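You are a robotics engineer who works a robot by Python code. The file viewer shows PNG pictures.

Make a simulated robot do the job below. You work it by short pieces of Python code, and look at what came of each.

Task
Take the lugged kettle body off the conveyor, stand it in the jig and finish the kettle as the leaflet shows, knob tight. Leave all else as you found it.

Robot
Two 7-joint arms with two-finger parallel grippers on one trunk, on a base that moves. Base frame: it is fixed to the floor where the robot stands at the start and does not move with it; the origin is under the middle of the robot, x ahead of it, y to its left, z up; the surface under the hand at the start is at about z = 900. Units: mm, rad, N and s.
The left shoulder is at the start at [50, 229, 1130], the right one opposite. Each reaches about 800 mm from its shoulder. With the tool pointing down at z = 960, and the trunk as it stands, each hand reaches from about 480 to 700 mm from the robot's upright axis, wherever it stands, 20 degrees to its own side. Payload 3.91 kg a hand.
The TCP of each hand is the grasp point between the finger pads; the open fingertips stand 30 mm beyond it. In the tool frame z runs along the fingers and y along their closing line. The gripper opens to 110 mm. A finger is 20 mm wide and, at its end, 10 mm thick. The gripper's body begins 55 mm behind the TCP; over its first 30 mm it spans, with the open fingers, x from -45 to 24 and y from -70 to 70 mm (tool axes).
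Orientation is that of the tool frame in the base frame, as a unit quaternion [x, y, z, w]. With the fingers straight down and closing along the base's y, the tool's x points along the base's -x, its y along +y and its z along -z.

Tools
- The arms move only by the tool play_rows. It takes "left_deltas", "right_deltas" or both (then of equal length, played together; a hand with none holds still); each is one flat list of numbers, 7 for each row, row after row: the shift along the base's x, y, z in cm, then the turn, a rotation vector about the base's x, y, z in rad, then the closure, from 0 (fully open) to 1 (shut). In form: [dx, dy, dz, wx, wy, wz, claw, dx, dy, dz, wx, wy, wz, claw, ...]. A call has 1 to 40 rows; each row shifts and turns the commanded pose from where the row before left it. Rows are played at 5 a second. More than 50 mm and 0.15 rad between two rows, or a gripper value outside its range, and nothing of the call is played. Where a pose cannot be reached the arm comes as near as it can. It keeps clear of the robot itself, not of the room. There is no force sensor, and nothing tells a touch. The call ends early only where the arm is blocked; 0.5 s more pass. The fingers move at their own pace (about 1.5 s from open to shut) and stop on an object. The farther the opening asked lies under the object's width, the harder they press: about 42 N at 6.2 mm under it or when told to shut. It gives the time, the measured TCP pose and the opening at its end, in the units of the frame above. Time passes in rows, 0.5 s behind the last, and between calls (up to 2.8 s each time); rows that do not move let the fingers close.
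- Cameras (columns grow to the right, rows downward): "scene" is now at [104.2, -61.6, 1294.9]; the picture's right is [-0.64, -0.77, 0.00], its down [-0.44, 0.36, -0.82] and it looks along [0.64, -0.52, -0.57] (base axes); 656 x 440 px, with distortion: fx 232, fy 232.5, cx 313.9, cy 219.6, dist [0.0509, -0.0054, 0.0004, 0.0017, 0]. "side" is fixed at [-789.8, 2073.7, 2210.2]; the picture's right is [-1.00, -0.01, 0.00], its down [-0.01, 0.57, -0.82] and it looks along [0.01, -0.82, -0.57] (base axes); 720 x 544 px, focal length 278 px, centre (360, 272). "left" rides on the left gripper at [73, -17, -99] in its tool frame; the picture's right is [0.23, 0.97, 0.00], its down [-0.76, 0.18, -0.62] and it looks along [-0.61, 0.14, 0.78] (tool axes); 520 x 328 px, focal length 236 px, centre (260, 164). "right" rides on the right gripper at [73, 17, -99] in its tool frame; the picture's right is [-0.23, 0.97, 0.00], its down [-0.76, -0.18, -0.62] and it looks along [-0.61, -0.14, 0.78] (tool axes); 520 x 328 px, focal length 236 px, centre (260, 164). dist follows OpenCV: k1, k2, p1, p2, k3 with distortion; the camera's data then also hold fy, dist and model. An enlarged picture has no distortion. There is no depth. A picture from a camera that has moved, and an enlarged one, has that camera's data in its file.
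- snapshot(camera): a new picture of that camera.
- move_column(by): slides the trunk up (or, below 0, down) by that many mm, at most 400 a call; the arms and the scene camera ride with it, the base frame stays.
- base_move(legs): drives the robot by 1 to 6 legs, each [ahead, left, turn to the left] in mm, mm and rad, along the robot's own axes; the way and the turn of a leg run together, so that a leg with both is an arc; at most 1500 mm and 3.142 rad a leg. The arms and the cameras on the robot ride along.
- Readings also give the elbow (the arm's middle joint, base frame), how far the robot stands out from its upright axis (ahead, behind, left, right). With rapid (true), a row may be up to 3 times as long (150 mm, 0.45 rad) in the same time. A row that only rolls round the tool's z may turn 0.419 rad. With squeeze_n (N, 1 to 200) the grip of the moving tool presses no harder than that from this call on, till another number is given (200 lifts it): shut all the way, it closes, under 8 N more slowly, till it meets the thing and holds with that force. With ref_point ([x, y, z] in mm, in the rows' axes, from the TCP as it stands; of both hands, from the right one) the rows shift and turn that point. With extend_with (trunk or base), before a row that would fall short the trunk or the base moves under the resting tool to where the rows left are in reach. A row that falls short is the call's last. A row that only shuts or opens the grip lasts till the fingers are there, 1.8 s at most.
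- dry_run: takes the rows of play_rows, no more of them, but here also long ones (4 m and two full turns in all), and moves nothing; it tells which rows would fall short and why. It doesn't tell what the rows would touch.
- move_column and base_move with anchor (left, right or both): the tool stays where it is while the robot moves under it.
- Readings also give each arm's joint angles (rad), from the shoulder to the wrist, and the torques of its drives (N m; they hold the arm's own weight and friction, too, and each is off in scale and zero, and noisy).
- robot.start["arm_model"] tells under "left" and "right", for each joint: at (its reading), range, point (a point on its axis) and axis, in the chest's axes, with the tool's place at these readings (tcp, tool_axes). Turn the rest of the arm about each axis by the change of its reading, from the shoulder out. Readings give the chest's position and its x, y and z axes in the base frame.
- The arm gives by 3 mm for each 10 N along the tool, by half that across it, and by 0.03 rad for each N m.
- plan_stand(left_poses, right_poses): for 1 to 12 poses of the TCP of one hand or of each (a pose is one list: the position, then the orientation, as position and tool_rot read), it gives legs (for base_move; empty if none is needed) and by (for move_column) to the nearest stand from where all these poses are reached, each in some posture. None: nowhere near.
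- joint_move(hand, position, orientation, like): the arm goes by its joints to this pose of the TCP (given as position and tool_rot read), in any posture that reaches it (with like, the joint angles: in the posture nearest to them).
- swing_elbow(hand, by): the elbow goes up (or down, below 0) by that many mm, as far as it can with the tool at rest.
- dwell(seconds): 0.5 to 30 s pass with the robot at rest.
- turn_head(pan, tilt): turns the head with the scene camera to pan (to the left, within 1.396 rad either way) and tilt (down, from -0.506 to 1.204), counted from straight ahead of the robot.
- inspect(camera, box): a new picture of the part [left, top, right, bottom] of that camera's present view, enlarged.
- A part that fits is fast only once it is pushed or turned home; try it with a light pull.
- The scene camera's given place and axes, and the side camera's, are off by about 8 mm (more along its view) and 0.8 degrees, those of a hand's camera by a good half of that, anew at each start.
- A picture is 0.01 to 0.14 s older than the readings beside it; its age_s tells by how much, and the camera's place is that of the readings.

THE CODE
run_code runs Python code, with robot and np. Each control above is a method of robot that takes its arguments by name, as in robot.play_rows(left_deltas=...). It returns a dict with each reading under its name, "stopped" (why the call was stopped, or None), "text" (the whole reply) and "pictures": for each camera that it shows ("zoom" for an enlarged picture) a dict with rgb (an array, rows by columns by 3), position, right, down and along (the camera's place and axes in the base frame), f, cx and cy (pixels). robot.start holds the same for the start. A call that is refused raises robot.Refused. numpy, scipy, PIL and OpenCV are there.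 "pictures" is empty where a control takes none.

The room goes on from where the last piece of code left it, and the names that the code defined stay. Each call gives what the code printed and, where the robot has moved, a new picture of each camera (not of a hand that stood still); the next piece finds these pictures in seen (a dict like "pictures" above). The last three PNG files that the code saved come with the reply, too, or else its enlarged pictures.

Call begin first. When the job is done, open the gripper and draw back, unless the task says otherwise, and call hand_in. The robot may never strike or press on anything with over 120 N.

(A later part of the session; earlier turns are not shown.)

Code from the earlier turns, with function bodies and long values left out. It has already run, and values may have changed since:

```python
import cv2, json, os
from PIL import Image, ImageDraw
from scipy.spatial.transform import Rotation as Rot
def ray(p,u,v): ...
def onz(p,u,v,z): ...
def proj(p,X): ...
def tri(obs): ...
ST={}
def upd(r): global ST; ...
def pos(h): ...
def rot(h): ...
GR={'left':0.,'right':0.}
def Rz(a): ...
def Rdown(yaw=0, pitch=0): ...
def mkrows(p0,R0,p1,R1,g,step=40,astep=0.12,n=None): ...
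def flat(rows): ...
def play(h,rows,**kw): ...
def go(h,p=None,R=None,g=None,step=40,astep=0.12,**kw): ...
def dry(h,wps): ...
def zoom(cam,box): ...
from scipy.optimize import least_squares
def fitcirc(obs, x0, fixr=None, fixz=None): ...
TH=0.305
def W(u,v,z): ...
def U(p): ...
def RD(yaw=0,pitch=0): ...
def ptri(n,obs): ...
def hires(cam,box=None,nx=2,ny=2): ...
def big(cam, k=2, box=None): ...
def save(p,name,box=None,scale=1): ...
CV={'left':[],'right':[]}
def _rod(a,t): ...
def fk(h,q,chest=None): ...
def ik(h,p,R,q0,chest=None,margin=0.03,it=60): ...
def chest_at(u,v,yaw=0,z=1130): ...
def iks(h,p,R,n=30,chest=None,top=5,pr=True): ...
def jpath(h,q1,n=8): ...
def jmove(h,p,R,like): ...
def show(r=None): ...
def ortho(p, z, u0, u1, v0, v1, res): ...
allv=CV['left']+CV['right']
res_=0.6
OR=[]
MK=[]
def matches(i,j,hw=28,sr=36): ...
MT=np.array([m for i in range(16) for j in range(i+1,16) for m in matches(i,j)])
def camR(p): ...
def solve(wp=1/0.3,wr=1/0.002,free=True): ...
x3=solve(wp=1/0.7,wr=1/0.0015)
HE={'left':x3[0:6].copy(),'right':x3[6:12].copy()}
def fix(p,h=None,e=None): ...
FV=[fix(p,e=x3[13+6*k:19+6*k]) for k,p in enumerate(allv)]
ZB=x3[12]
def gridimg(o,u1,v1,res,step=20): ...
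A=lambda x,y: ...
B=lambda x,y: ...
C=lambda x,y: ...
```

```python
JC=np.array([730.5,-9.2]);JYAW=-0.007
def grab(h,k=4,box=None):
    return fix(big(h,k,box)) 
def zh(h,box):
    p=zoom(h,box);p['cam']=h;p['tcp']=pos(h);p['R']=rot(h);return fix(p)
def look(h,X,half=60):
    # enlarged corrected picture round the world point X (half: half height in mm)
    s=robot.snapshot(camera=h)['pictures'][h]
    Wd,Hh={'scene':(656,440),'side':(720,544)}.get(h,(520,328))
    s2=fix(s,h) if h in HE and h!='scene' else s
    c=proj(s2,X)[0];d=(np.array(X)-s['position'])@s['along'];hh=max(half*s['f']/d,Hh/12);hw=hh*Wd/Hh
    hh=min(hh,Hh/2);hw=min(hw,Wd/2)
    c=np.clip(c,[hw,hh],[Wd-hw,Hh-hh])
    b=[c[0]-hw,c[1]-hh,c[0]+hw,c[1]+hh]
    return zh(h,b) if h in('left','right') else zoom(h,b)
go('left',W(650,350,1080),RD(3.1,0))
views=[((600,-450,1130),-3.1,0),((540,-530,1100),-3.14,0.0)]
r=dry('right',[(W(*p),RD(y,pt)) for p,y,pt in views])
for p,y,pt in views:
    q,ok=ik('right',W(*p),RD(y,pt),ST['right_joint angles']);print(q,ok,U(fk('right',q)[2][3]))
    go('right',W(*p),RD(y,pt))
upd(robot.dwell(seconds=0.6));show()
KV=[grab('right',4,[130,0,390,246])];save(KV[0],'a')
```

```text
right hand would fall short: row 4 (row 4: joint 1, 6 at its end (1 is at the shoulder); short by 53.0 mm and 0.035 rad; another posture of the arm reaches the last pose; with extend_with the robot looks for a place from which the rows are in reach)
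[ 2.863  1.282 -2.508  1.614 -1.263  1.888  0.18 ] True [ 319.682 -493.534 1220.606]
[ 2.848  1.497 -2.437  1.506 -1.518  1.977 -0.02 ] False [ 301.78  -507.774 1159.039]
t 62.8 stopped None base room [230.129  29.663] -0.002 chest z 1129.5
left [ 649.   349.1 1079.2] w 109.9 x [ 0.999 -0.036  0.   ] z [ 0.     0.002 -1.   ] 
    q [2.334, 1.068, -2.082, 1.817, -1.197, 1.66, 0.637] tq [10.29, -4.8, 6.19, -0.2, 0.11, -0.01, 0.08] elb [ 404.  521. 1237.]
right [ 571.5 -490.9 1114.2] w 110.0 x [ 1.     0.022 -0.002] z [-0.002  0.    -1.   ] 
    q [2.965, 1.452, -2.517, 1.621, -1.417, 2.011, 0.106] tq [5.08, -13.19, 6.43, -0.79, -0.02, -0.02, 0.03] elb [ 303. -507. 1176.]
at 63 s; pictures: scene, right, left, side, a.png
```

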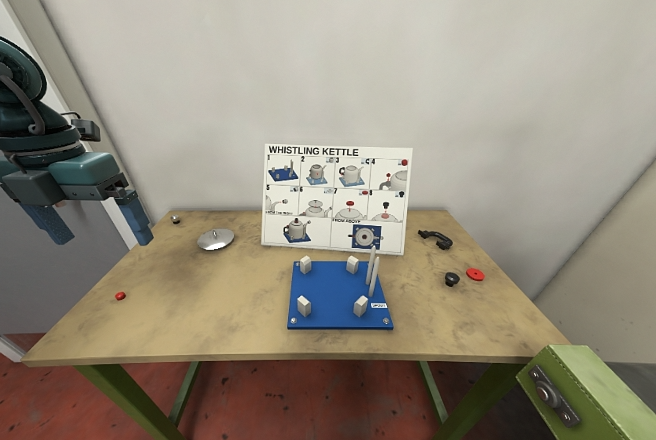

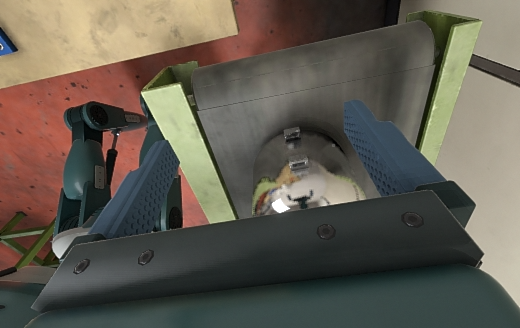

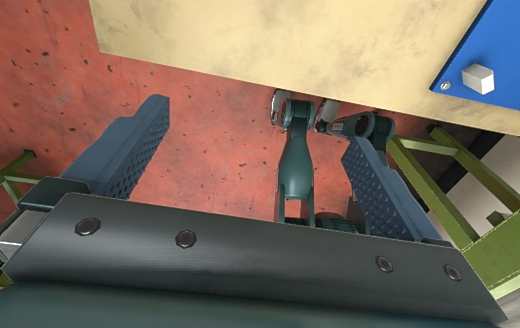

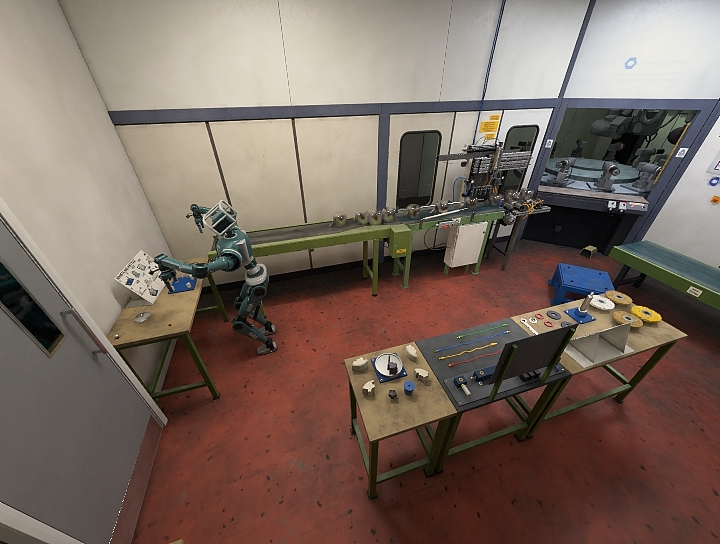

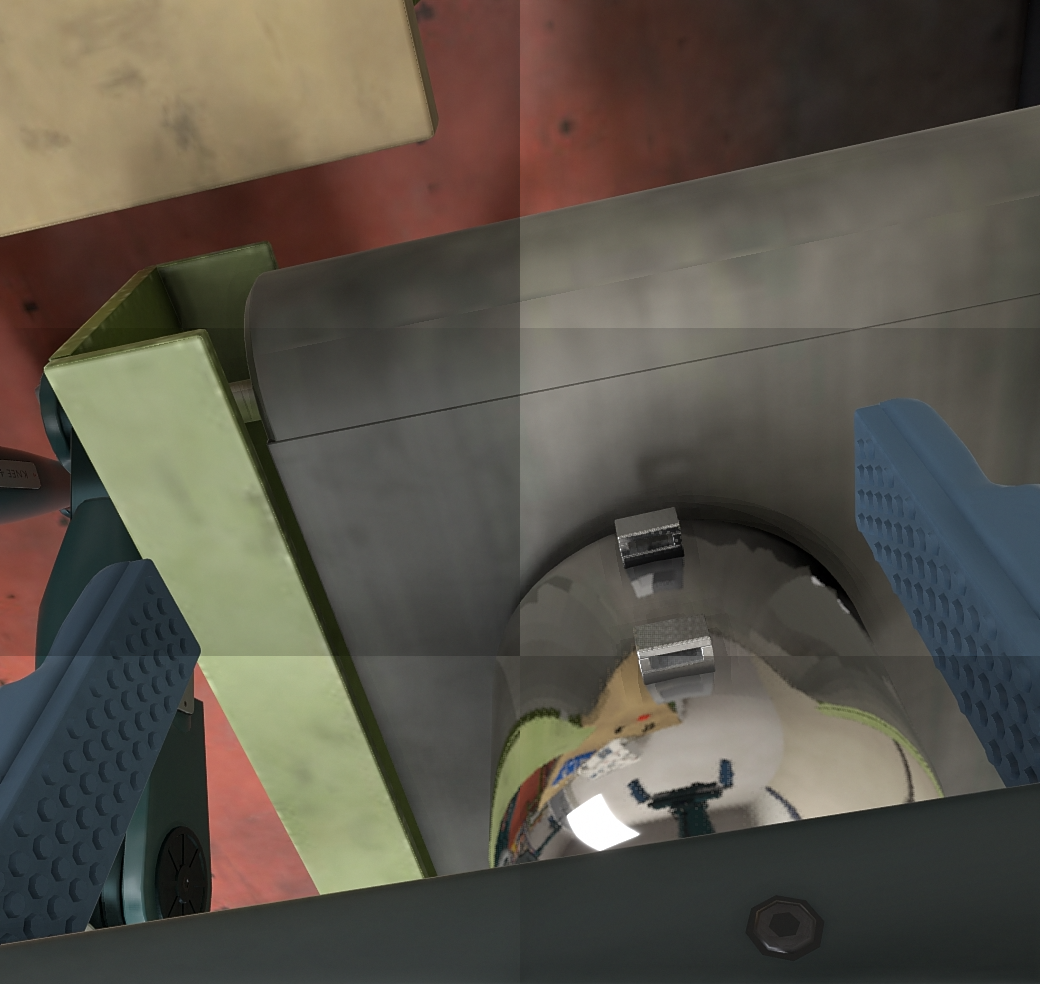

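```python
def gos(h,wps,g=None,step=40,astep=0.12,check=True,**kw):
    # waypoints [(p,R),...] with a reach check first
    if check:
        p0,R0=pos(h),rot(h);rows=[]
        for p,R in wps:
            rows+=mkrows(p0,R0,p,R,GR[h],step=60,astep=0.25);p0,R0=np.array(p,float),R
        r=robot.dry_run(**{h+'_deltas':flat(rows)})
        if 'every row' not in r['text']: raise RuntimeError(r['text'])
    p0,R0=pos(h),rot(h);rows=[]
    for p,R in wps:
        rows+=mkrows(p0,R0,p,R,GR[h] if g is None else g,step,astep);p0,R0=np.array(p,float),R
    return play(h,rows,**kw)
gos('right',[(W(680,-300,1160),RD(-3.1,0))]);show()
upd(robot.base_move(legs=[[-60,0,0],[0,0,-0.65]]));show()
upd(robot.turn_head(pan=-0.45,tilt=0.6))
```

```text
t 64.5 stopped None base room [230.033  29.693] -0.002 chest z 1127.3
left [ 649.2  349.  1079.5] w 109.9 x [ 0.999 -0.038 -0.001] z [-0.001  0.004 -1.   ] 
    q [2.337, 1.066, -2.08, 1.812, -1.194, 1.665, 0.635] tq [10.2, -4.39, 6.24, -0.15, 0.1, -0.04, 0.09] elb [ 408.  522. 1233.]
right [ 680.2 -300.3 1161. ] w 110.0 x [ 0.999  0.041 -0.007] z [-0.006 -0.003 -1.   ] 
    q [2.443, 0.888, -2.119, 1.51, -1.07, 1.778, 0.482] tq [10.25, -5.37, 6.06, -2.37, -0.09, -0.1, -0.03] elb [ 417. -431. 1280.]
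t 67.4 stopped None base room [167.166  31.138] -0.659 chest z 1128.0
left [ 698.2   26.7 1080.9] w 109.9 x [ 0.768 -0.641 -0.   ] z [ 0.001  0.002 -1.   ] 
    q [2.337, 1.066, -2.08, 1.812, -1.194, 1.665, 0.635] tq [10.68, -4.37, 6.39, 0.15, 0.15, -0.11, 0.06] elb [ 609.  311. 1236.]
right [ 323.5 -507.5 1160.7] w 110.0 x [ 0.816 -0.578 -0.003] z [-0.005 -0.002 -1.   ] 
    q [2.442, 0.888, -2.119, 1.51, -1.07, 1.778, 0.482] tq [9.76, -6.22, 5.88, -2.8, -0.05, 0.04, 0.01] elb [  36. -452. 1281.]
at 69 s; pictures: scene, right, left, side
```

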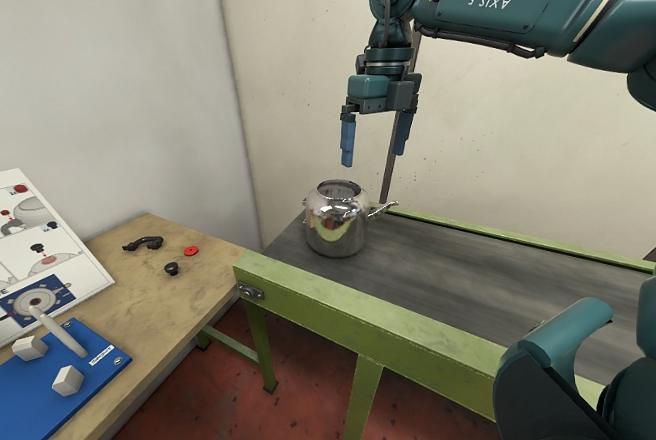

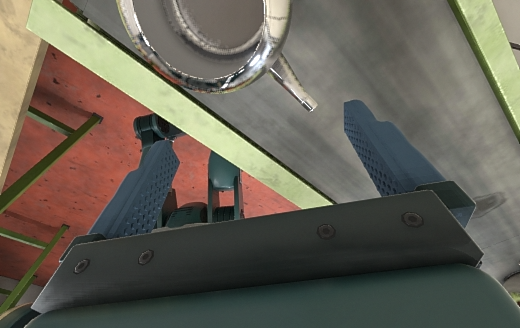

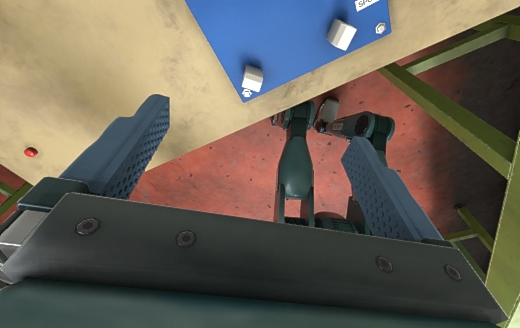

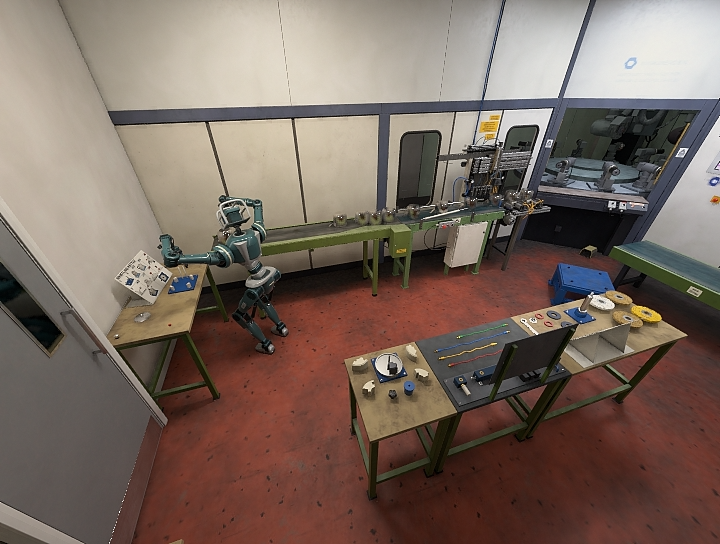

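```python
KS=zoom('scene',[290,170,410,262])
views=[((385,-532,1140),-3.14,0),((450,-532,1130),-3.14,-0.15),((380,-480,1130),-1.57,0.0)]
for i,(p,y,pt) in enumerate(views):
    gos('right',[(W(*p),RD(y,pt))]);upd(robot.dwell(seconds=0.6))
    KV.append(grab('right',3,[85,0,431,218]));save(KV[-1],'abc'[i])
show()
```

```text
t 76.2 stopped None base room [167.166  31.138] -0.659 chest z 1128.1
left [ 698.1   26.4 1080.9] w 109.9 x [ 0.768 -0.641 -0.   ] z [ 0.001  0.002 -1.   ] 
    q [2.335, 1.066, -2.08, 1.813, -1.196, 1.663, 0.635] tq [10.45, -4.76, 6.16, -0.35, 0.09, 0.0, 0.07] elb [ 608.  309. 1236.]
right [ 381.1 -481.2 1131.1] w 110.0 x [-0.002  1.     0.004] z [-0.008  0.004 -1.   ] 
    q [2.175, 0.799, -1.85, 1.485, -1.168, 1.777, -1.562] tq [11.45, -3.63, 6.26, -2.15, -0.01, -0.03, 0.02] elb [  88. -467. 1255.]
at 76 s; pictures: scene, right, side, a.png, b.png, c.png
```

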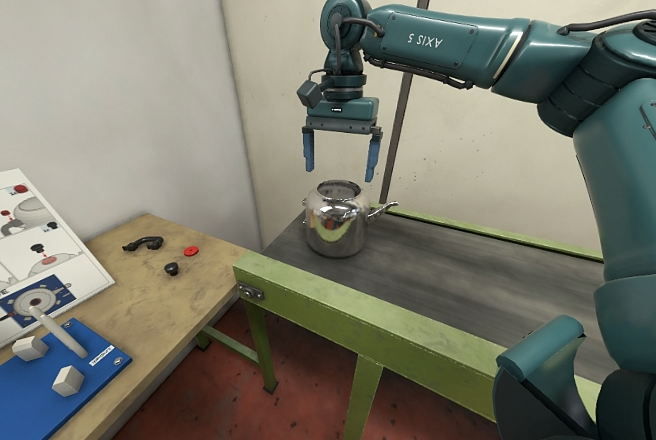

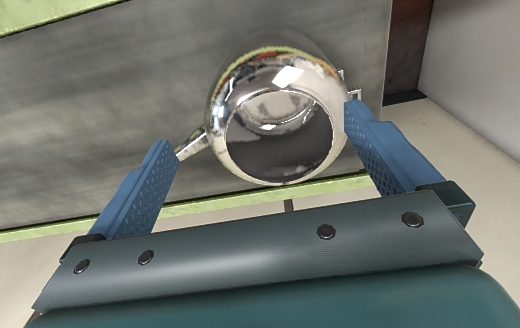

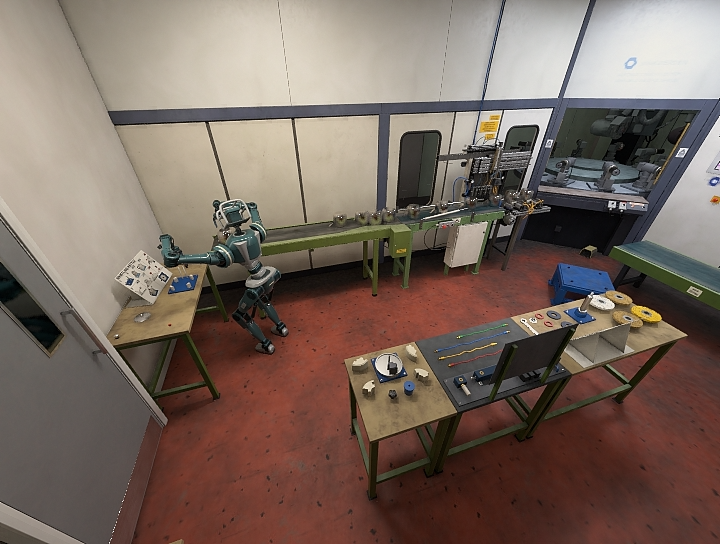

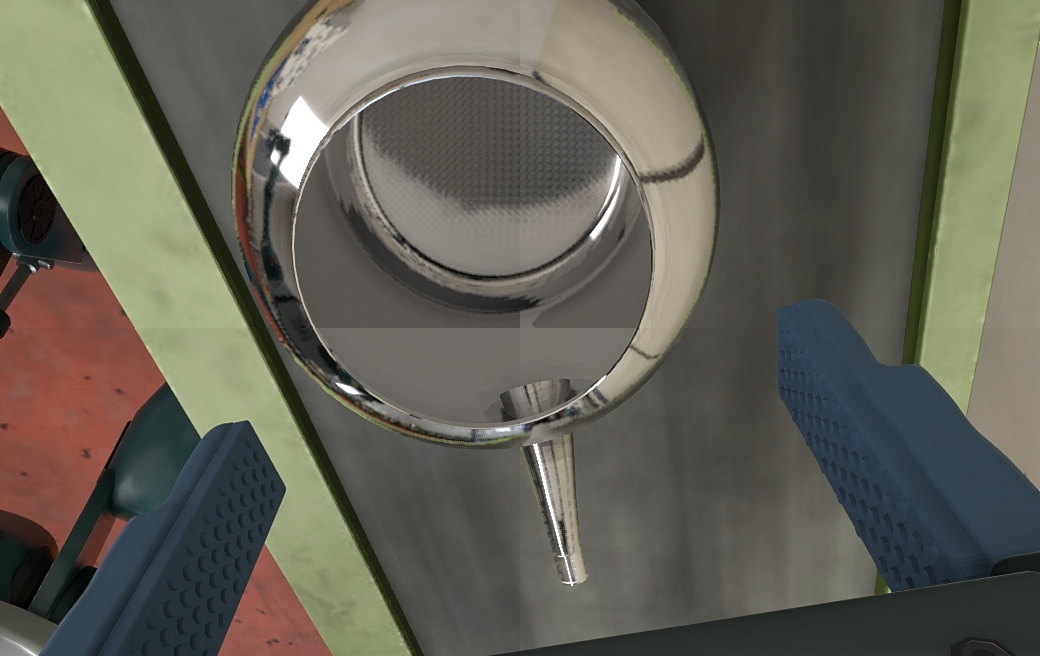

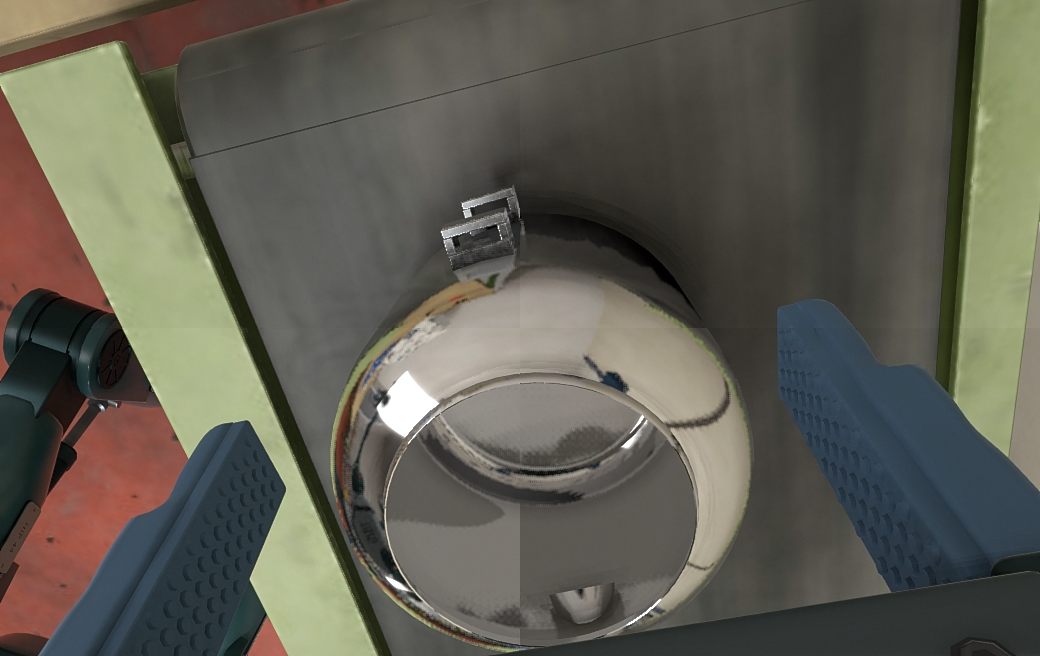

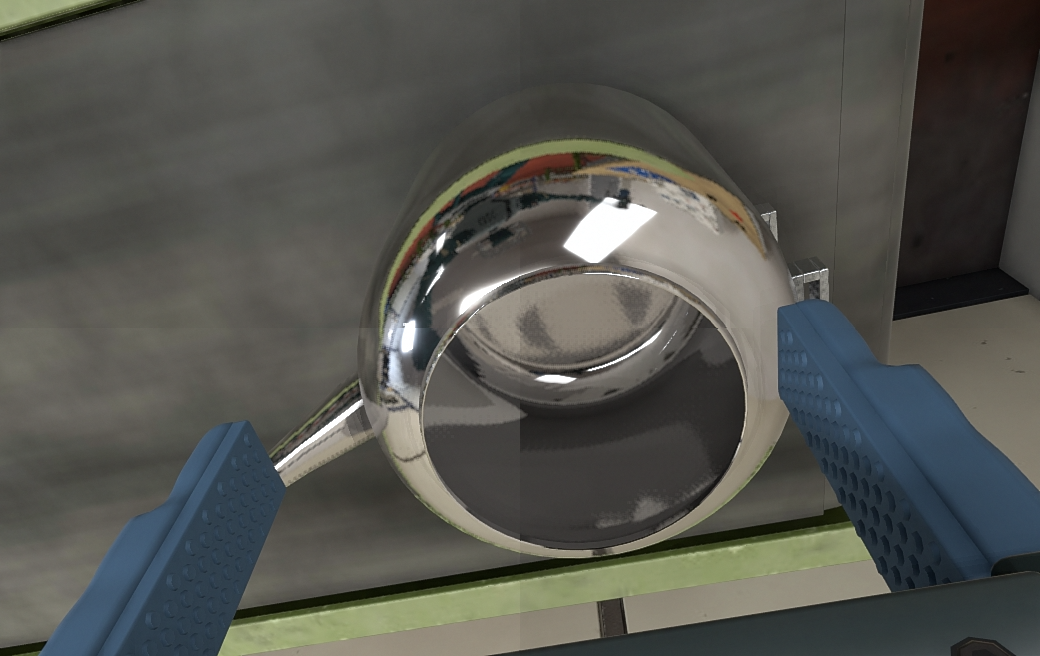

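```python
x,e=fitcirc([(KV[1],[(470,77),(296,250),(650,255),(480,422),(360,111),(590,124),(338,365),(600,378)]),
 (KV[2],[(540,383),(388,515),(693,520),(440,412),(640,414),(415,595),(660,600)]),
 (KV[3],[(595,273),(424,420),(743,410),(590,547),(470,317),(700,314),(462,503),(700,503)])],[536,-387,1050,48])
print(U(x[:3]),x[3],e);KM=x
ptri('upper lug c1',[(KV[0],638,655),(KV[2],442,233)])
ptri('upper lug c2',[(KV[0],712,643),(KV[2],507,214),(KV[3],828,269)])
ptri('lower lug c1',[(KV[0],617,537),(KV[2],462,205)])
ptri('lower lug c2',[(KV[0],681,525),(KV[2],515,188),(KV[3],776,211)])
tip=U(onz(KV[1],573,582,1045));print('tip',tip,np.degrees(np.arctan2(*(tip-U(x[:3]))[1::-1])))
print(U(onz(KV[1],548,440,1010)))
save(KS,'a')
```

```text
[ 392.194 -523.247 1049.938] 48.20575530751068 [ 0.9 -0.5 -0.3 -2.2  0.9  0.8  0.2 -0.9 -1.  -0.7  0.1 -0.5 -0.4  1.7  1.7  0.4  0.  -0.8 -0.1  0.7 -0.8 -0.3  0.3]
upper lug c1 room [ 476.712 -509.541 1002.309] [0.0, 0.0]
upper lug c2 room [ 477.688 -525.563  995.473] [7.4, 5.1, 11.8]
lower lug c1 room [ 476.467 -509.177  937.157] [0.1, 0.1]
lower lug c2 room [ 477.843 -525.704  929.766] [7.5, 5.0, 11.9]
tip [ 266.561 -527.734 1045.   ] -177.95484394482352
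[ 309.843 -528.126 1010.   ]
at 76 s; pictures: a.png
```

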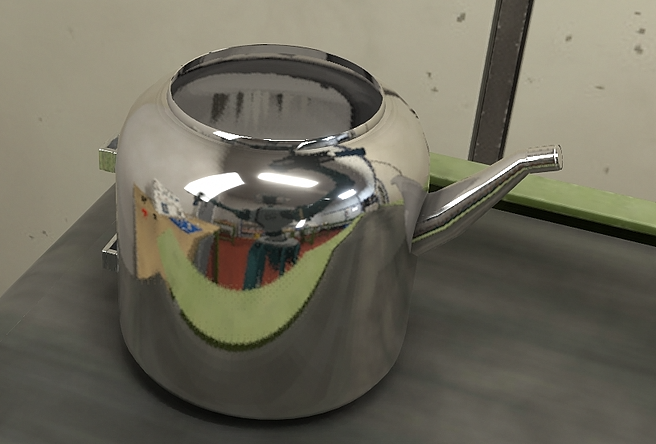

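```python
def totool(p,u,v,axis,val):
    o,d=ray(p,u,v);o=p['R'].inv().apply(o-p['tcp']);d=p['R'].inv().apply(d);return o+d*(val-o[axis])/d[axis]
for uv in [(778,310),(792,305),(820,299),(845,318),(880,364),(920,366),(965,415),(1030,480)]: print(uv,totool(KV[1],*uv,0,10))
print('other',totool(KV[1],247,421,0,10),totool(KV[1],285,488,0,-10),totool(KV[1],778,397,0,-10))
def grip(h,w,n=1,**kw):
    g=float(np.clip(1-w/110,0,1));return play(h,[[0]*6+[g]]*n,**kw)
grip('right',50);print(ST['right_width'])
KC=U(KM[:3])
gos('right',[(W(KC[0],KC[1],1100),RD(-1.536))]);upd(robot.dwell(seconds=0.5));show()
p=grab('right',3,[85,0,431,218]);save(p,'a')
```

```text
(778, 310) [10.    54.418 31.427]
(792, 305) [10.    57.33  32.268]
(820, 299) [10.    62.652 32.3  ]
(845, 318) [10.    64.053 22.86 ]
(880, 364) [10.    63.475  5.287]
(920, 366) [10.    68.528  2.419]
(965, 415) [ 10.     68.444 -12.345]
(1030, 480) [ 10.     68.898 -28.   ]
other [ 10.    -57.923  31.937] [-10.    -58.791  33.684] [-10.     54.216  31.495]
50.6
t 78.7 stopped None base room [167.166  31.138] -0.659 chest z 1128.1
left [ 698.1   26.4 1081. ] w 109.9 x [ 0.768 -0.641 -0.   ] z [ 0.001  0.002 -1.   ] 
    q [2.335, 1.066, -2.08, 1.813, -1.196, 1.663, 0.635] tq [10.42, -4.94, 6.33, -0.24, 0.13, -0.02, 0.07] elb [ 608.  309. 1236.]
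right [ 392.8 -520.7 1100.1] w 50.6 x [-0.035  0.999  0.   ] z [ 0.  0. -1.] 
    q [2.089, 0.791, -1.866, 1.372, -1.236, 1.723, -1.712] tq [12.57, -2.89, 6.38, -1.72, 0.0, -0.02, 0.03] elb [ 103. -469. 1239.]
at 79 s; pictures: scene, right, side, a.png
```

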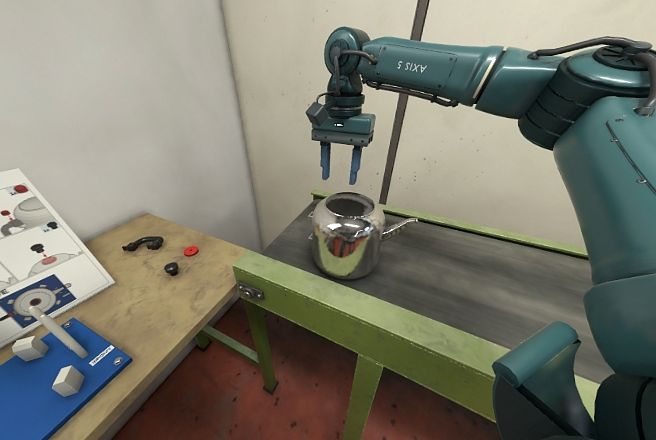

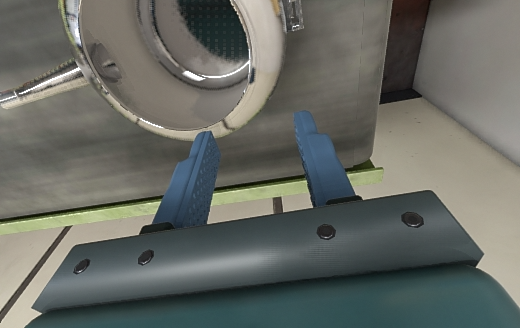

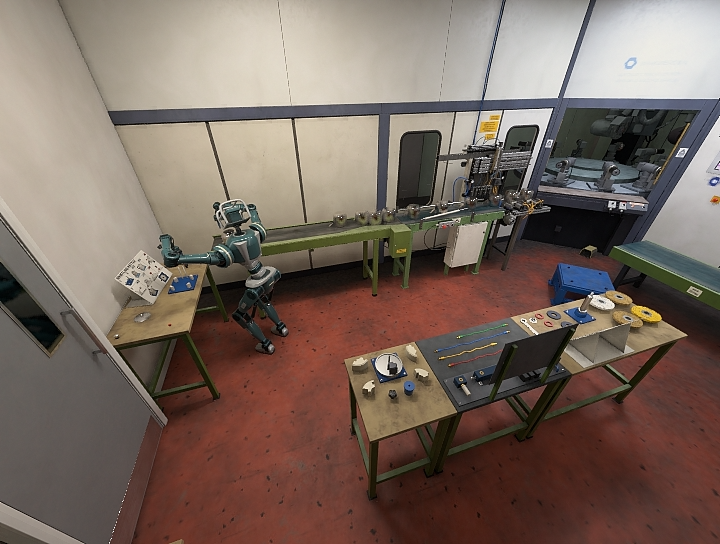

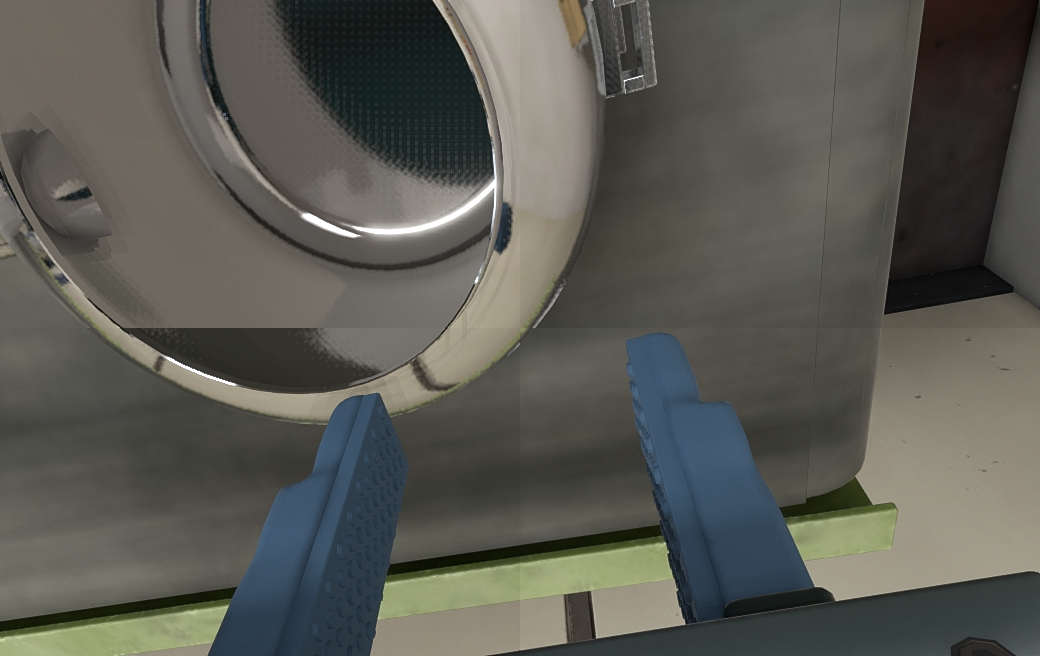

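```python
p0=p
upd(robot.dwell(seconds=2));p1=grab('right',3,[85,0,431,218])
print('picture change',np.abs(p0['rgb'].astype(float)-p1['rgb']).mean())
x,e=fitcirc([(p1,[(497,170),(470,60),(437,0),(478,280),(390,372),(280,391),(160,353),(75,285),(20,215)])],[*W(372,-465,1050),48],fixr=48.2,fixz=1050)
print(U(x[:3]),e);KC=U([x[0],x[1],1050])
gos('right',[(W(KC[0],KC[1],1140),RD(-1.536))]);upd(robot.dwell(seconds=0.5));show()
p2=grab('right',2,[0,0,520,328]);save(p2,'a')
```

```text
picture change 7.7807360068793
[ 348.743 -471.614 1200.94 ] [0.2 0.2 0.3 0.1 0.1 0.  0.2 0.3 0.7]
t 82.0 stopped None base room [167.166  31.138] -0.659 chest z 1127.9
left [ 698.2   26.2 1081. ] w 109.9 x [ 0.768 -0.641 -0.   ] z [ 0.001  0.002 -1.   ] 
    q [2.337, 1.066, -2.08, 1.813, -1.196, 1.663, 0.635] tq [10.3, -5.15, 6.21, -0.14, 0.1, -0.01, 0.06] elb [ 608.  309. 1236.]
right [ 348.1 -471.  1140.1] w 50.6 x [-0.03   1.     0.002] z [ 0.003  0.002 -1.   ] 
    q [2.231, 0.901, -1.841, 1.613, -1.155, 1.806, -1.559] tq [9.91, -4.75, 6.19, -2.33, 0.0, -0.01, -0.02] elb [  53. -465. 1252.]
at 82 s; pictures: scene, right, side, a.png
```

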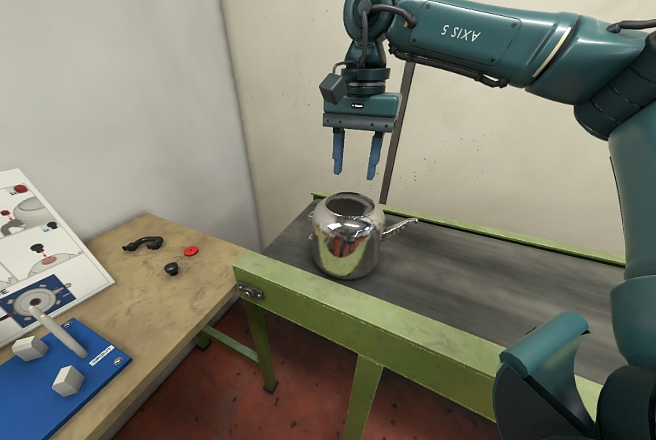

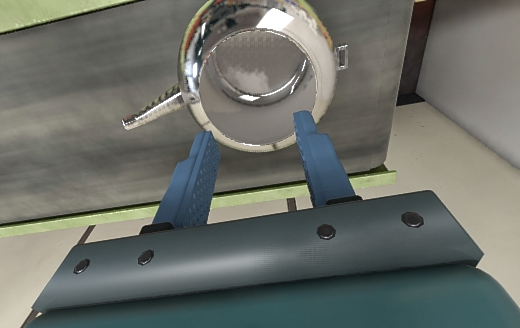

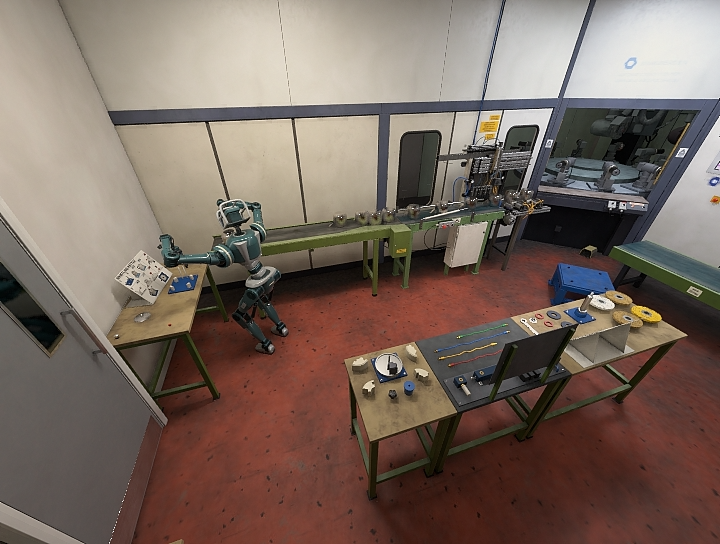

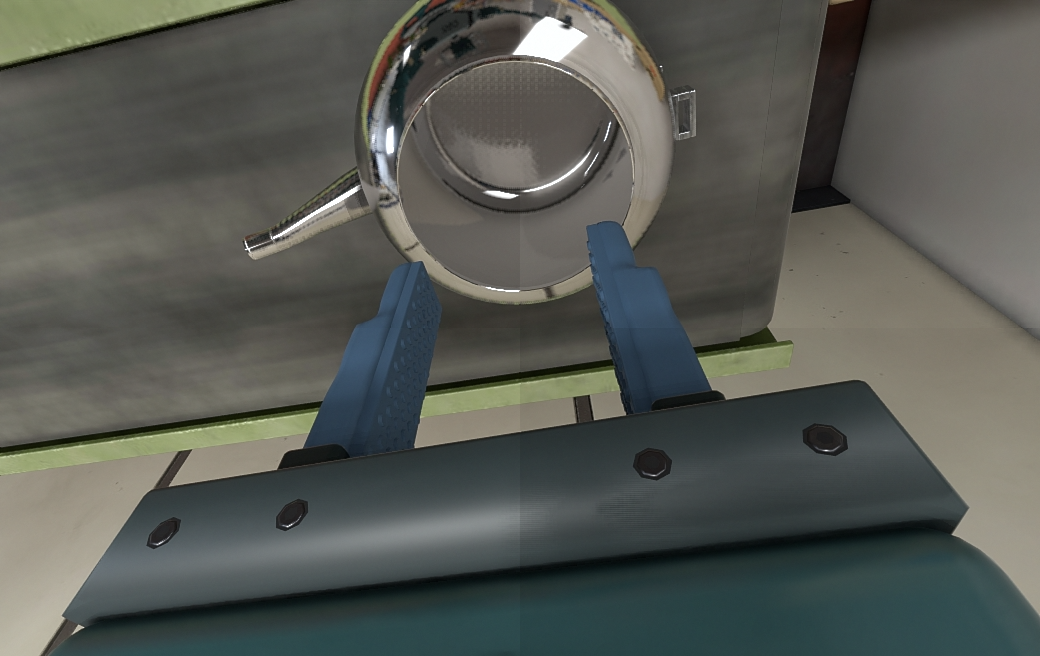

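```python
x,e=fitcirc([(p2,[(515,60),(399,180),(633,170),(510,289),(432,95),(600,90),(440,266),(624,222)])],[*W(349,-471,1050),48],fixz=1050)
print(U([x[0],x[1],1050]),x[3],e);KC=(KC+U([x[0],x[1],1050]))/2
tip=U(onz(p2,249,248,1045));lug=U(onz(p2,695,113,1002));print(tip,lug,np.degrees(np.arctan2(*(tip-KC)[1::-1])),np.degrees(np.arctan2(*(lug-KC)[1::-1])))
KY=np.arctan2(*(lug-tip)[1::-1]);print(KY)
gos('right',[(W(KC[0],KC[1],1090),RD(-np.pi/2+KY))],step=25);upd(robot.dwell(seconds=0.5));show()
```

```text
[ 349.383 -471.478 1050.   ] 48.75467334082609 [-0.1 -0.1 -0.2 -0.2 -0.1  0.4  0.4 -0. ]
[ 223.065 -475.298 1045.   ] [ 436.265 -468.92  1002.   ] -178.2942748748658 1.7246129555919816
0.02990535410971202
t 83.5 stopped None base room [167.166  31.138] -0.659 chest z 1127.9
left [ 698.1   26.4 1081. ] w 109.9 x [ 0.768 -0.641 -0.   ] z [ 0.001  0.002 -1.   ] 
    q [2.337, 1.066, -2.08, 1.813, -1.196, 1.663, 0.635] tq [10.38, -4.89, 6.38, -0.17, 0.11, -0.04, 0.07] elb [ 608.  309. 1236.]
right [ 347.9 -473.  1091.5] w 50.6 x [-0.03   1.     0.002] z [ 0.003  0.002 -1.   ] 
    q [2.15, 0.946, -1.861, 1.698, -1.218, 1.714, -1.536] tq [10.53, -3.75, 6.6, -1.93, 0.0, -0.01, 0.01] elb [  55. -474. 1232.]
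at 83 s; pictures: scene, right, side
```

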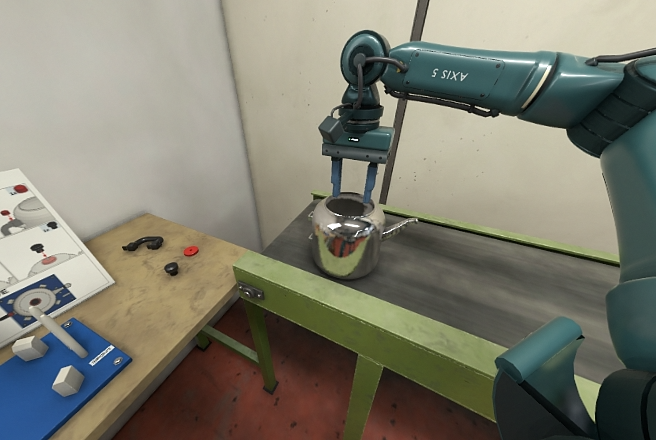

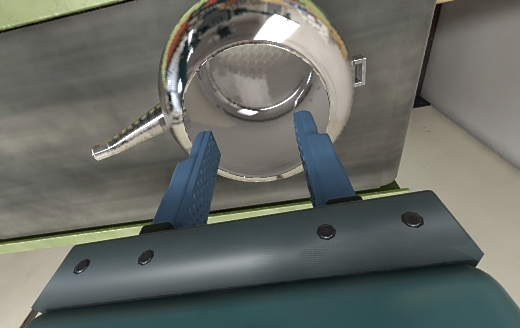

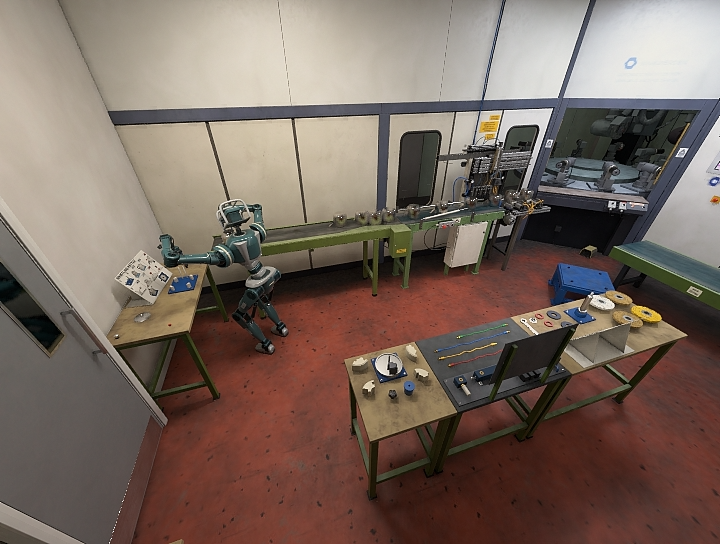

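```python
gos('right',[(W(KC[0],KC[1],1061),RD(-np.pi/2+KY))],step=10)
for w in (68,76,82,88):
    grip('right',w);print(w,ST['right_width'],U(pos('right')))
show()
save(grab('right',2,[0,0,520,328]),'a')
```

```text
68 68.3 [ 351.022 -471.469 1060.5  ]
76 72.4 [ 351.594 -471.649 1060.5  ]
82 75.0 [ 351.182 -471.625 1060.4  ]
88 76.8 [ 350.992 -471.565 1060.3  ]
t 96.3 stopped None base room [167.166  31.138] -0.659 chest z 1127.9
left [ 698.1   26.3 1081. ] w 109.9 x [ 0.768 -0.641 -0.   ] z [ 0.001  0.002 -1.   ] 
    q [2.337, 1.066, -2.08, 1.813, -1.196, 1.663, 0.635] tq [10.32, -4.95, 6.33, -0.11, 0.11, -0.03, 0.07] elb [ 608.  309. 1236.]
right [ 351.  -471.6 1060.3] w 76.8 x [-0.033  0.999 -0.012] z [ 0.001 -0.012 -1.   ] 
    q [2.094, 0.963, -1.876, 1.752, -1.271, 1.648, -1.51] tq [10.46, -3.8, 6.84, -1.94, -0.08, -0.13, 0.02] elb [  52. -479. 1219.]
at 96 s; pictures: scene, right, side, a.png
```

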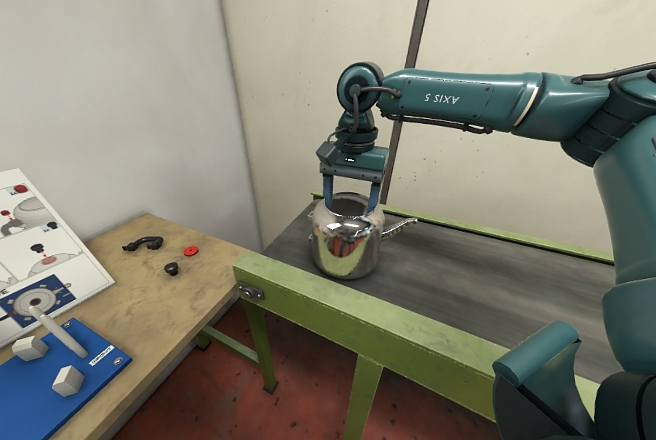

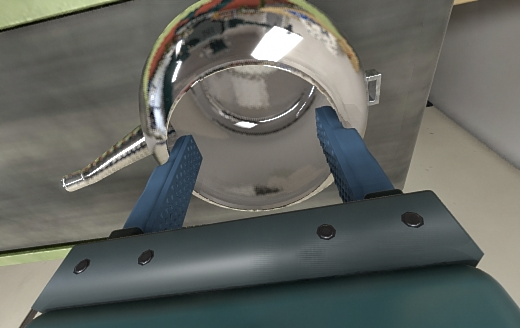

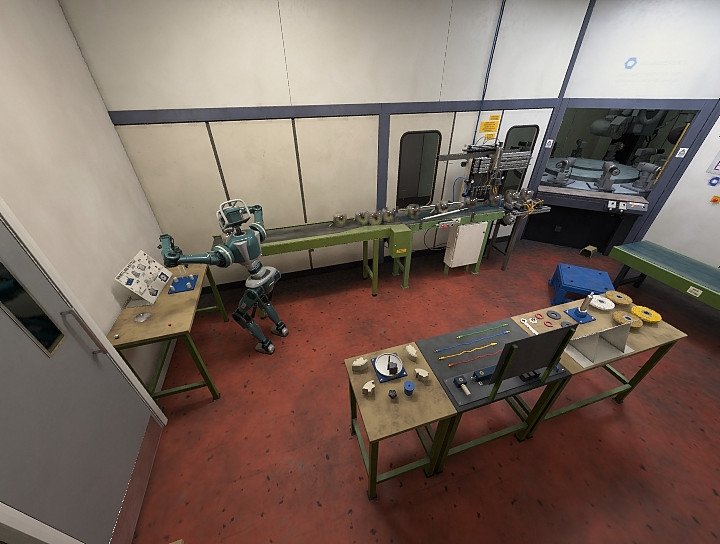

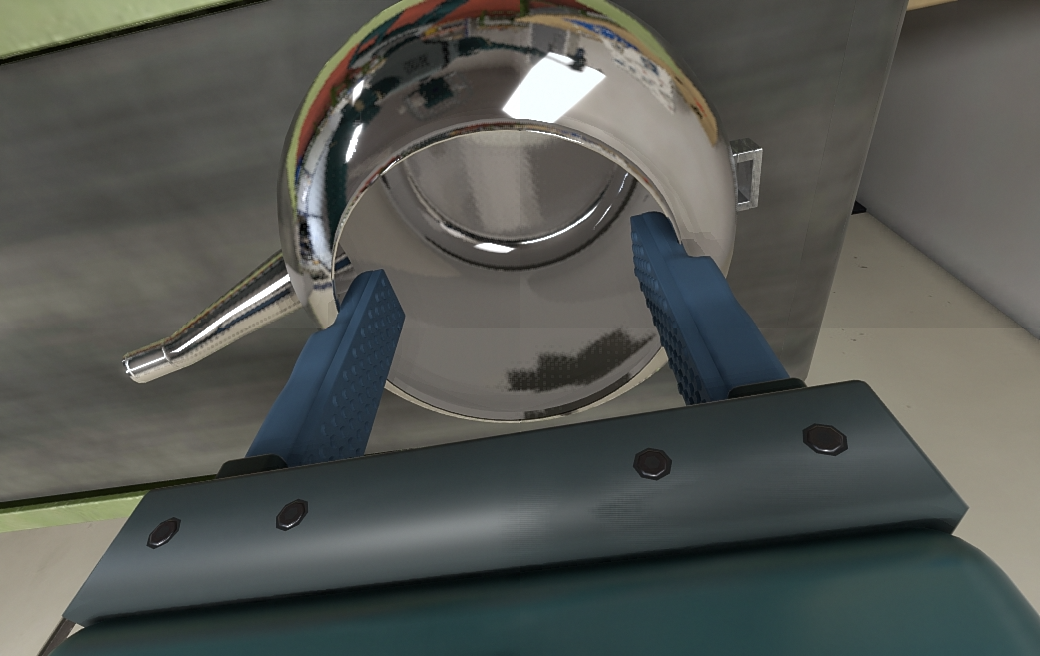

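```python
G0=grab('right',2,[0,0,520,328]);KGRASP=(pos('right'),rot('right'))
def rel(h,du=0,dv=0,dz=0,w=None,step=10,n=None,g=None,**kw):
    d=Rz(TH).apply([du,dv,dz]);wv=np.zeros(3) if w is None else Rz(TH).apply(w)
    n=n or max(1,int(np.ceil(max(np.linalg.norm(d)/step,np.linalg.norm(wv)/0.1))))
    return play(h,[list(d/n/10)+list(wv/n)+[GR[h] if g is None else g]]*n,**kw)
rel('right',dz=20,step=4);upd(robot.dwell(seconds=1));show()
G1=grab('right',2,[0,0,520,328]);save(G1,'a');save(zoom('scene',[290,170,430,290]),'b')
```

```text
t 100.8 stopped None base room [167.166  31.138] -0.659 chest z 1128.2
left [ 696.    24.6 1080.9] w 109.9 x [ 0.768 -0.641 -0.   ] z [ 0.001  0.002 -1.   ] 
    q [2.335, 1.066, -2.08, 1.813, -1.196, 1.663, 0.635] tq [10.47, -4.87, 6.19, -0.22, 0.11, -0.02, 0.09] elb [ 608.  309. 1236.]
right [ 351.1 -471.4 1079.2] w 76.8 x [-0.033  0.999 -0.012] z [ 0.001 -0.012 -1.   ] 
    q [2.143, 0.948, -1.885, 1.724, -1.236, 1.679, -1.522] tq [11.62, -3.68, 7.84, -2.31, -0.03, 0.0, 0.0] elb [  50. -477. 1230.]
at 101 s; pictures: scene, right, side, a.png, b.png
```

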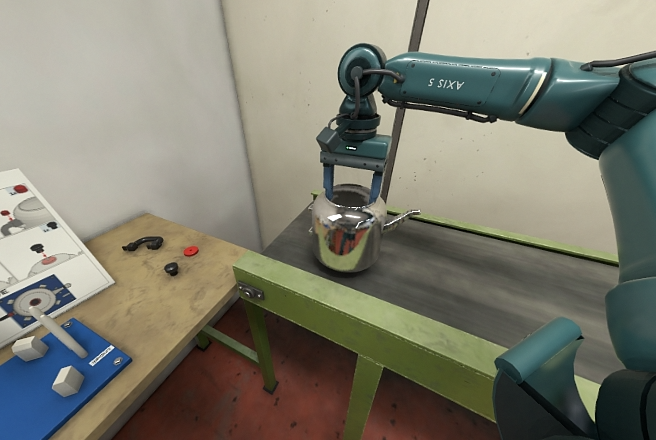

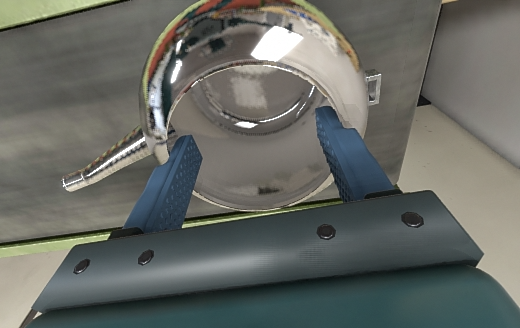

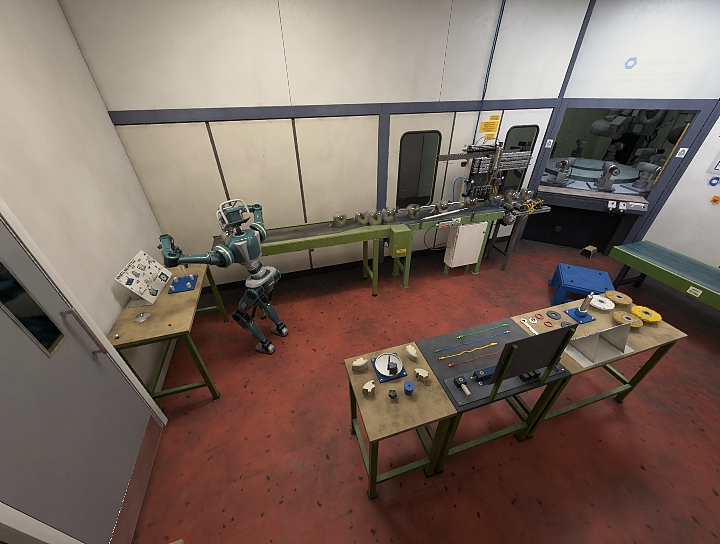

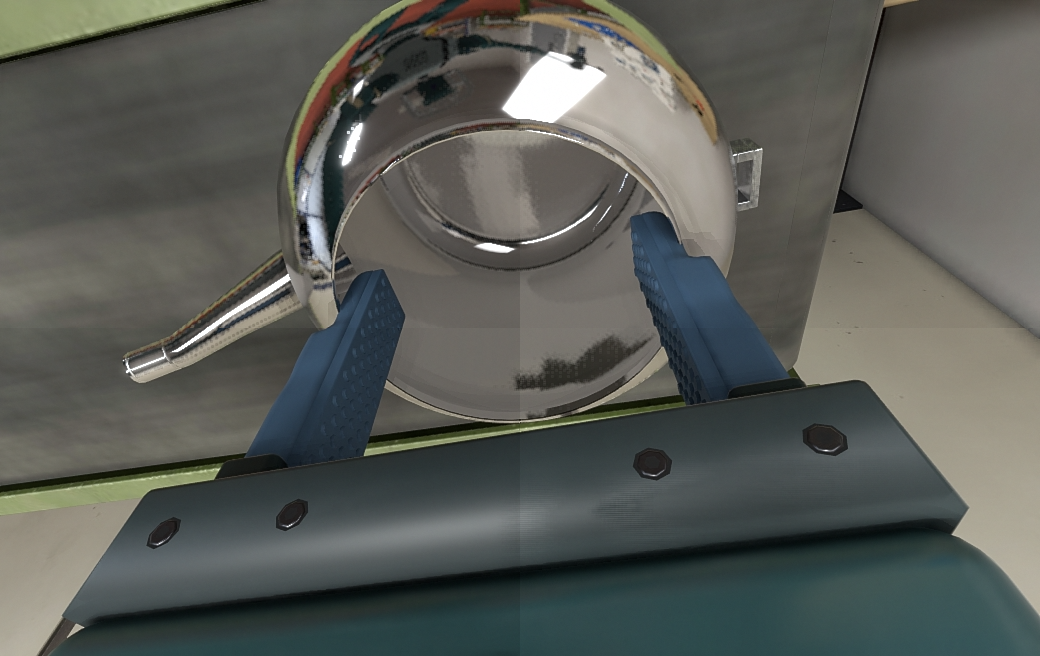

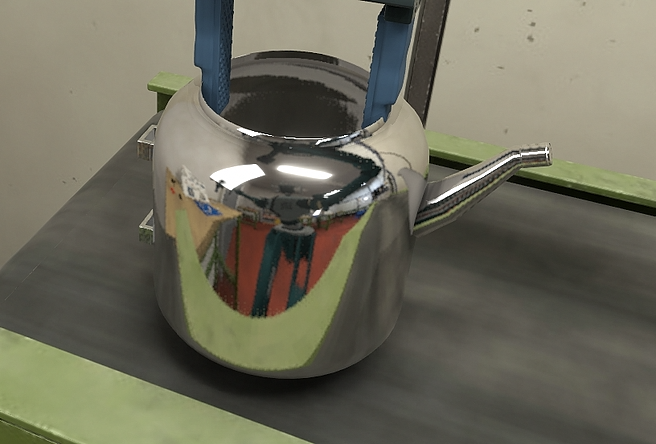

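```python
rel('right',dz=65,step=10)
upd(robot.base_move(legs=[[0,0,0.659],[65,20,0]]));show()
upd(robot.turn_head(pan=-0.15,tilt=0.65))
```

```text
t 114.2 stopped None base room [233.383  50.655] -0.018 chest z 1127.3
left [ 659.9  363.2 1079.7] w 109.9 x [ 0.999 -0.052  0.002] z [ 0.002  0.002 -1.   ] 
    q [2.335, 1.066, -2.082, 1.813, -1.196, 1.663, 0.635] tq [10.4, -4.39, 6.26, -0.2, 0.12, 0.0, 0.06] elb [ 417.  538. 1236.]
right [ 682.6 -242.2 1143. ] w 76.8 x [-0.627  0.779 -0.006] z [-0.001 -0.009 -1.   ] 
    q [2.215, 0.883, -1.815, 1.592, -1.168, 1.829, -1.555] tq [11.87, -4.13, 7.42, -2.58, -0.01, 0.01, 0.0] elb [ 448. -412. 1254.]
at 115 s; pictures: scene, right, left, side
```

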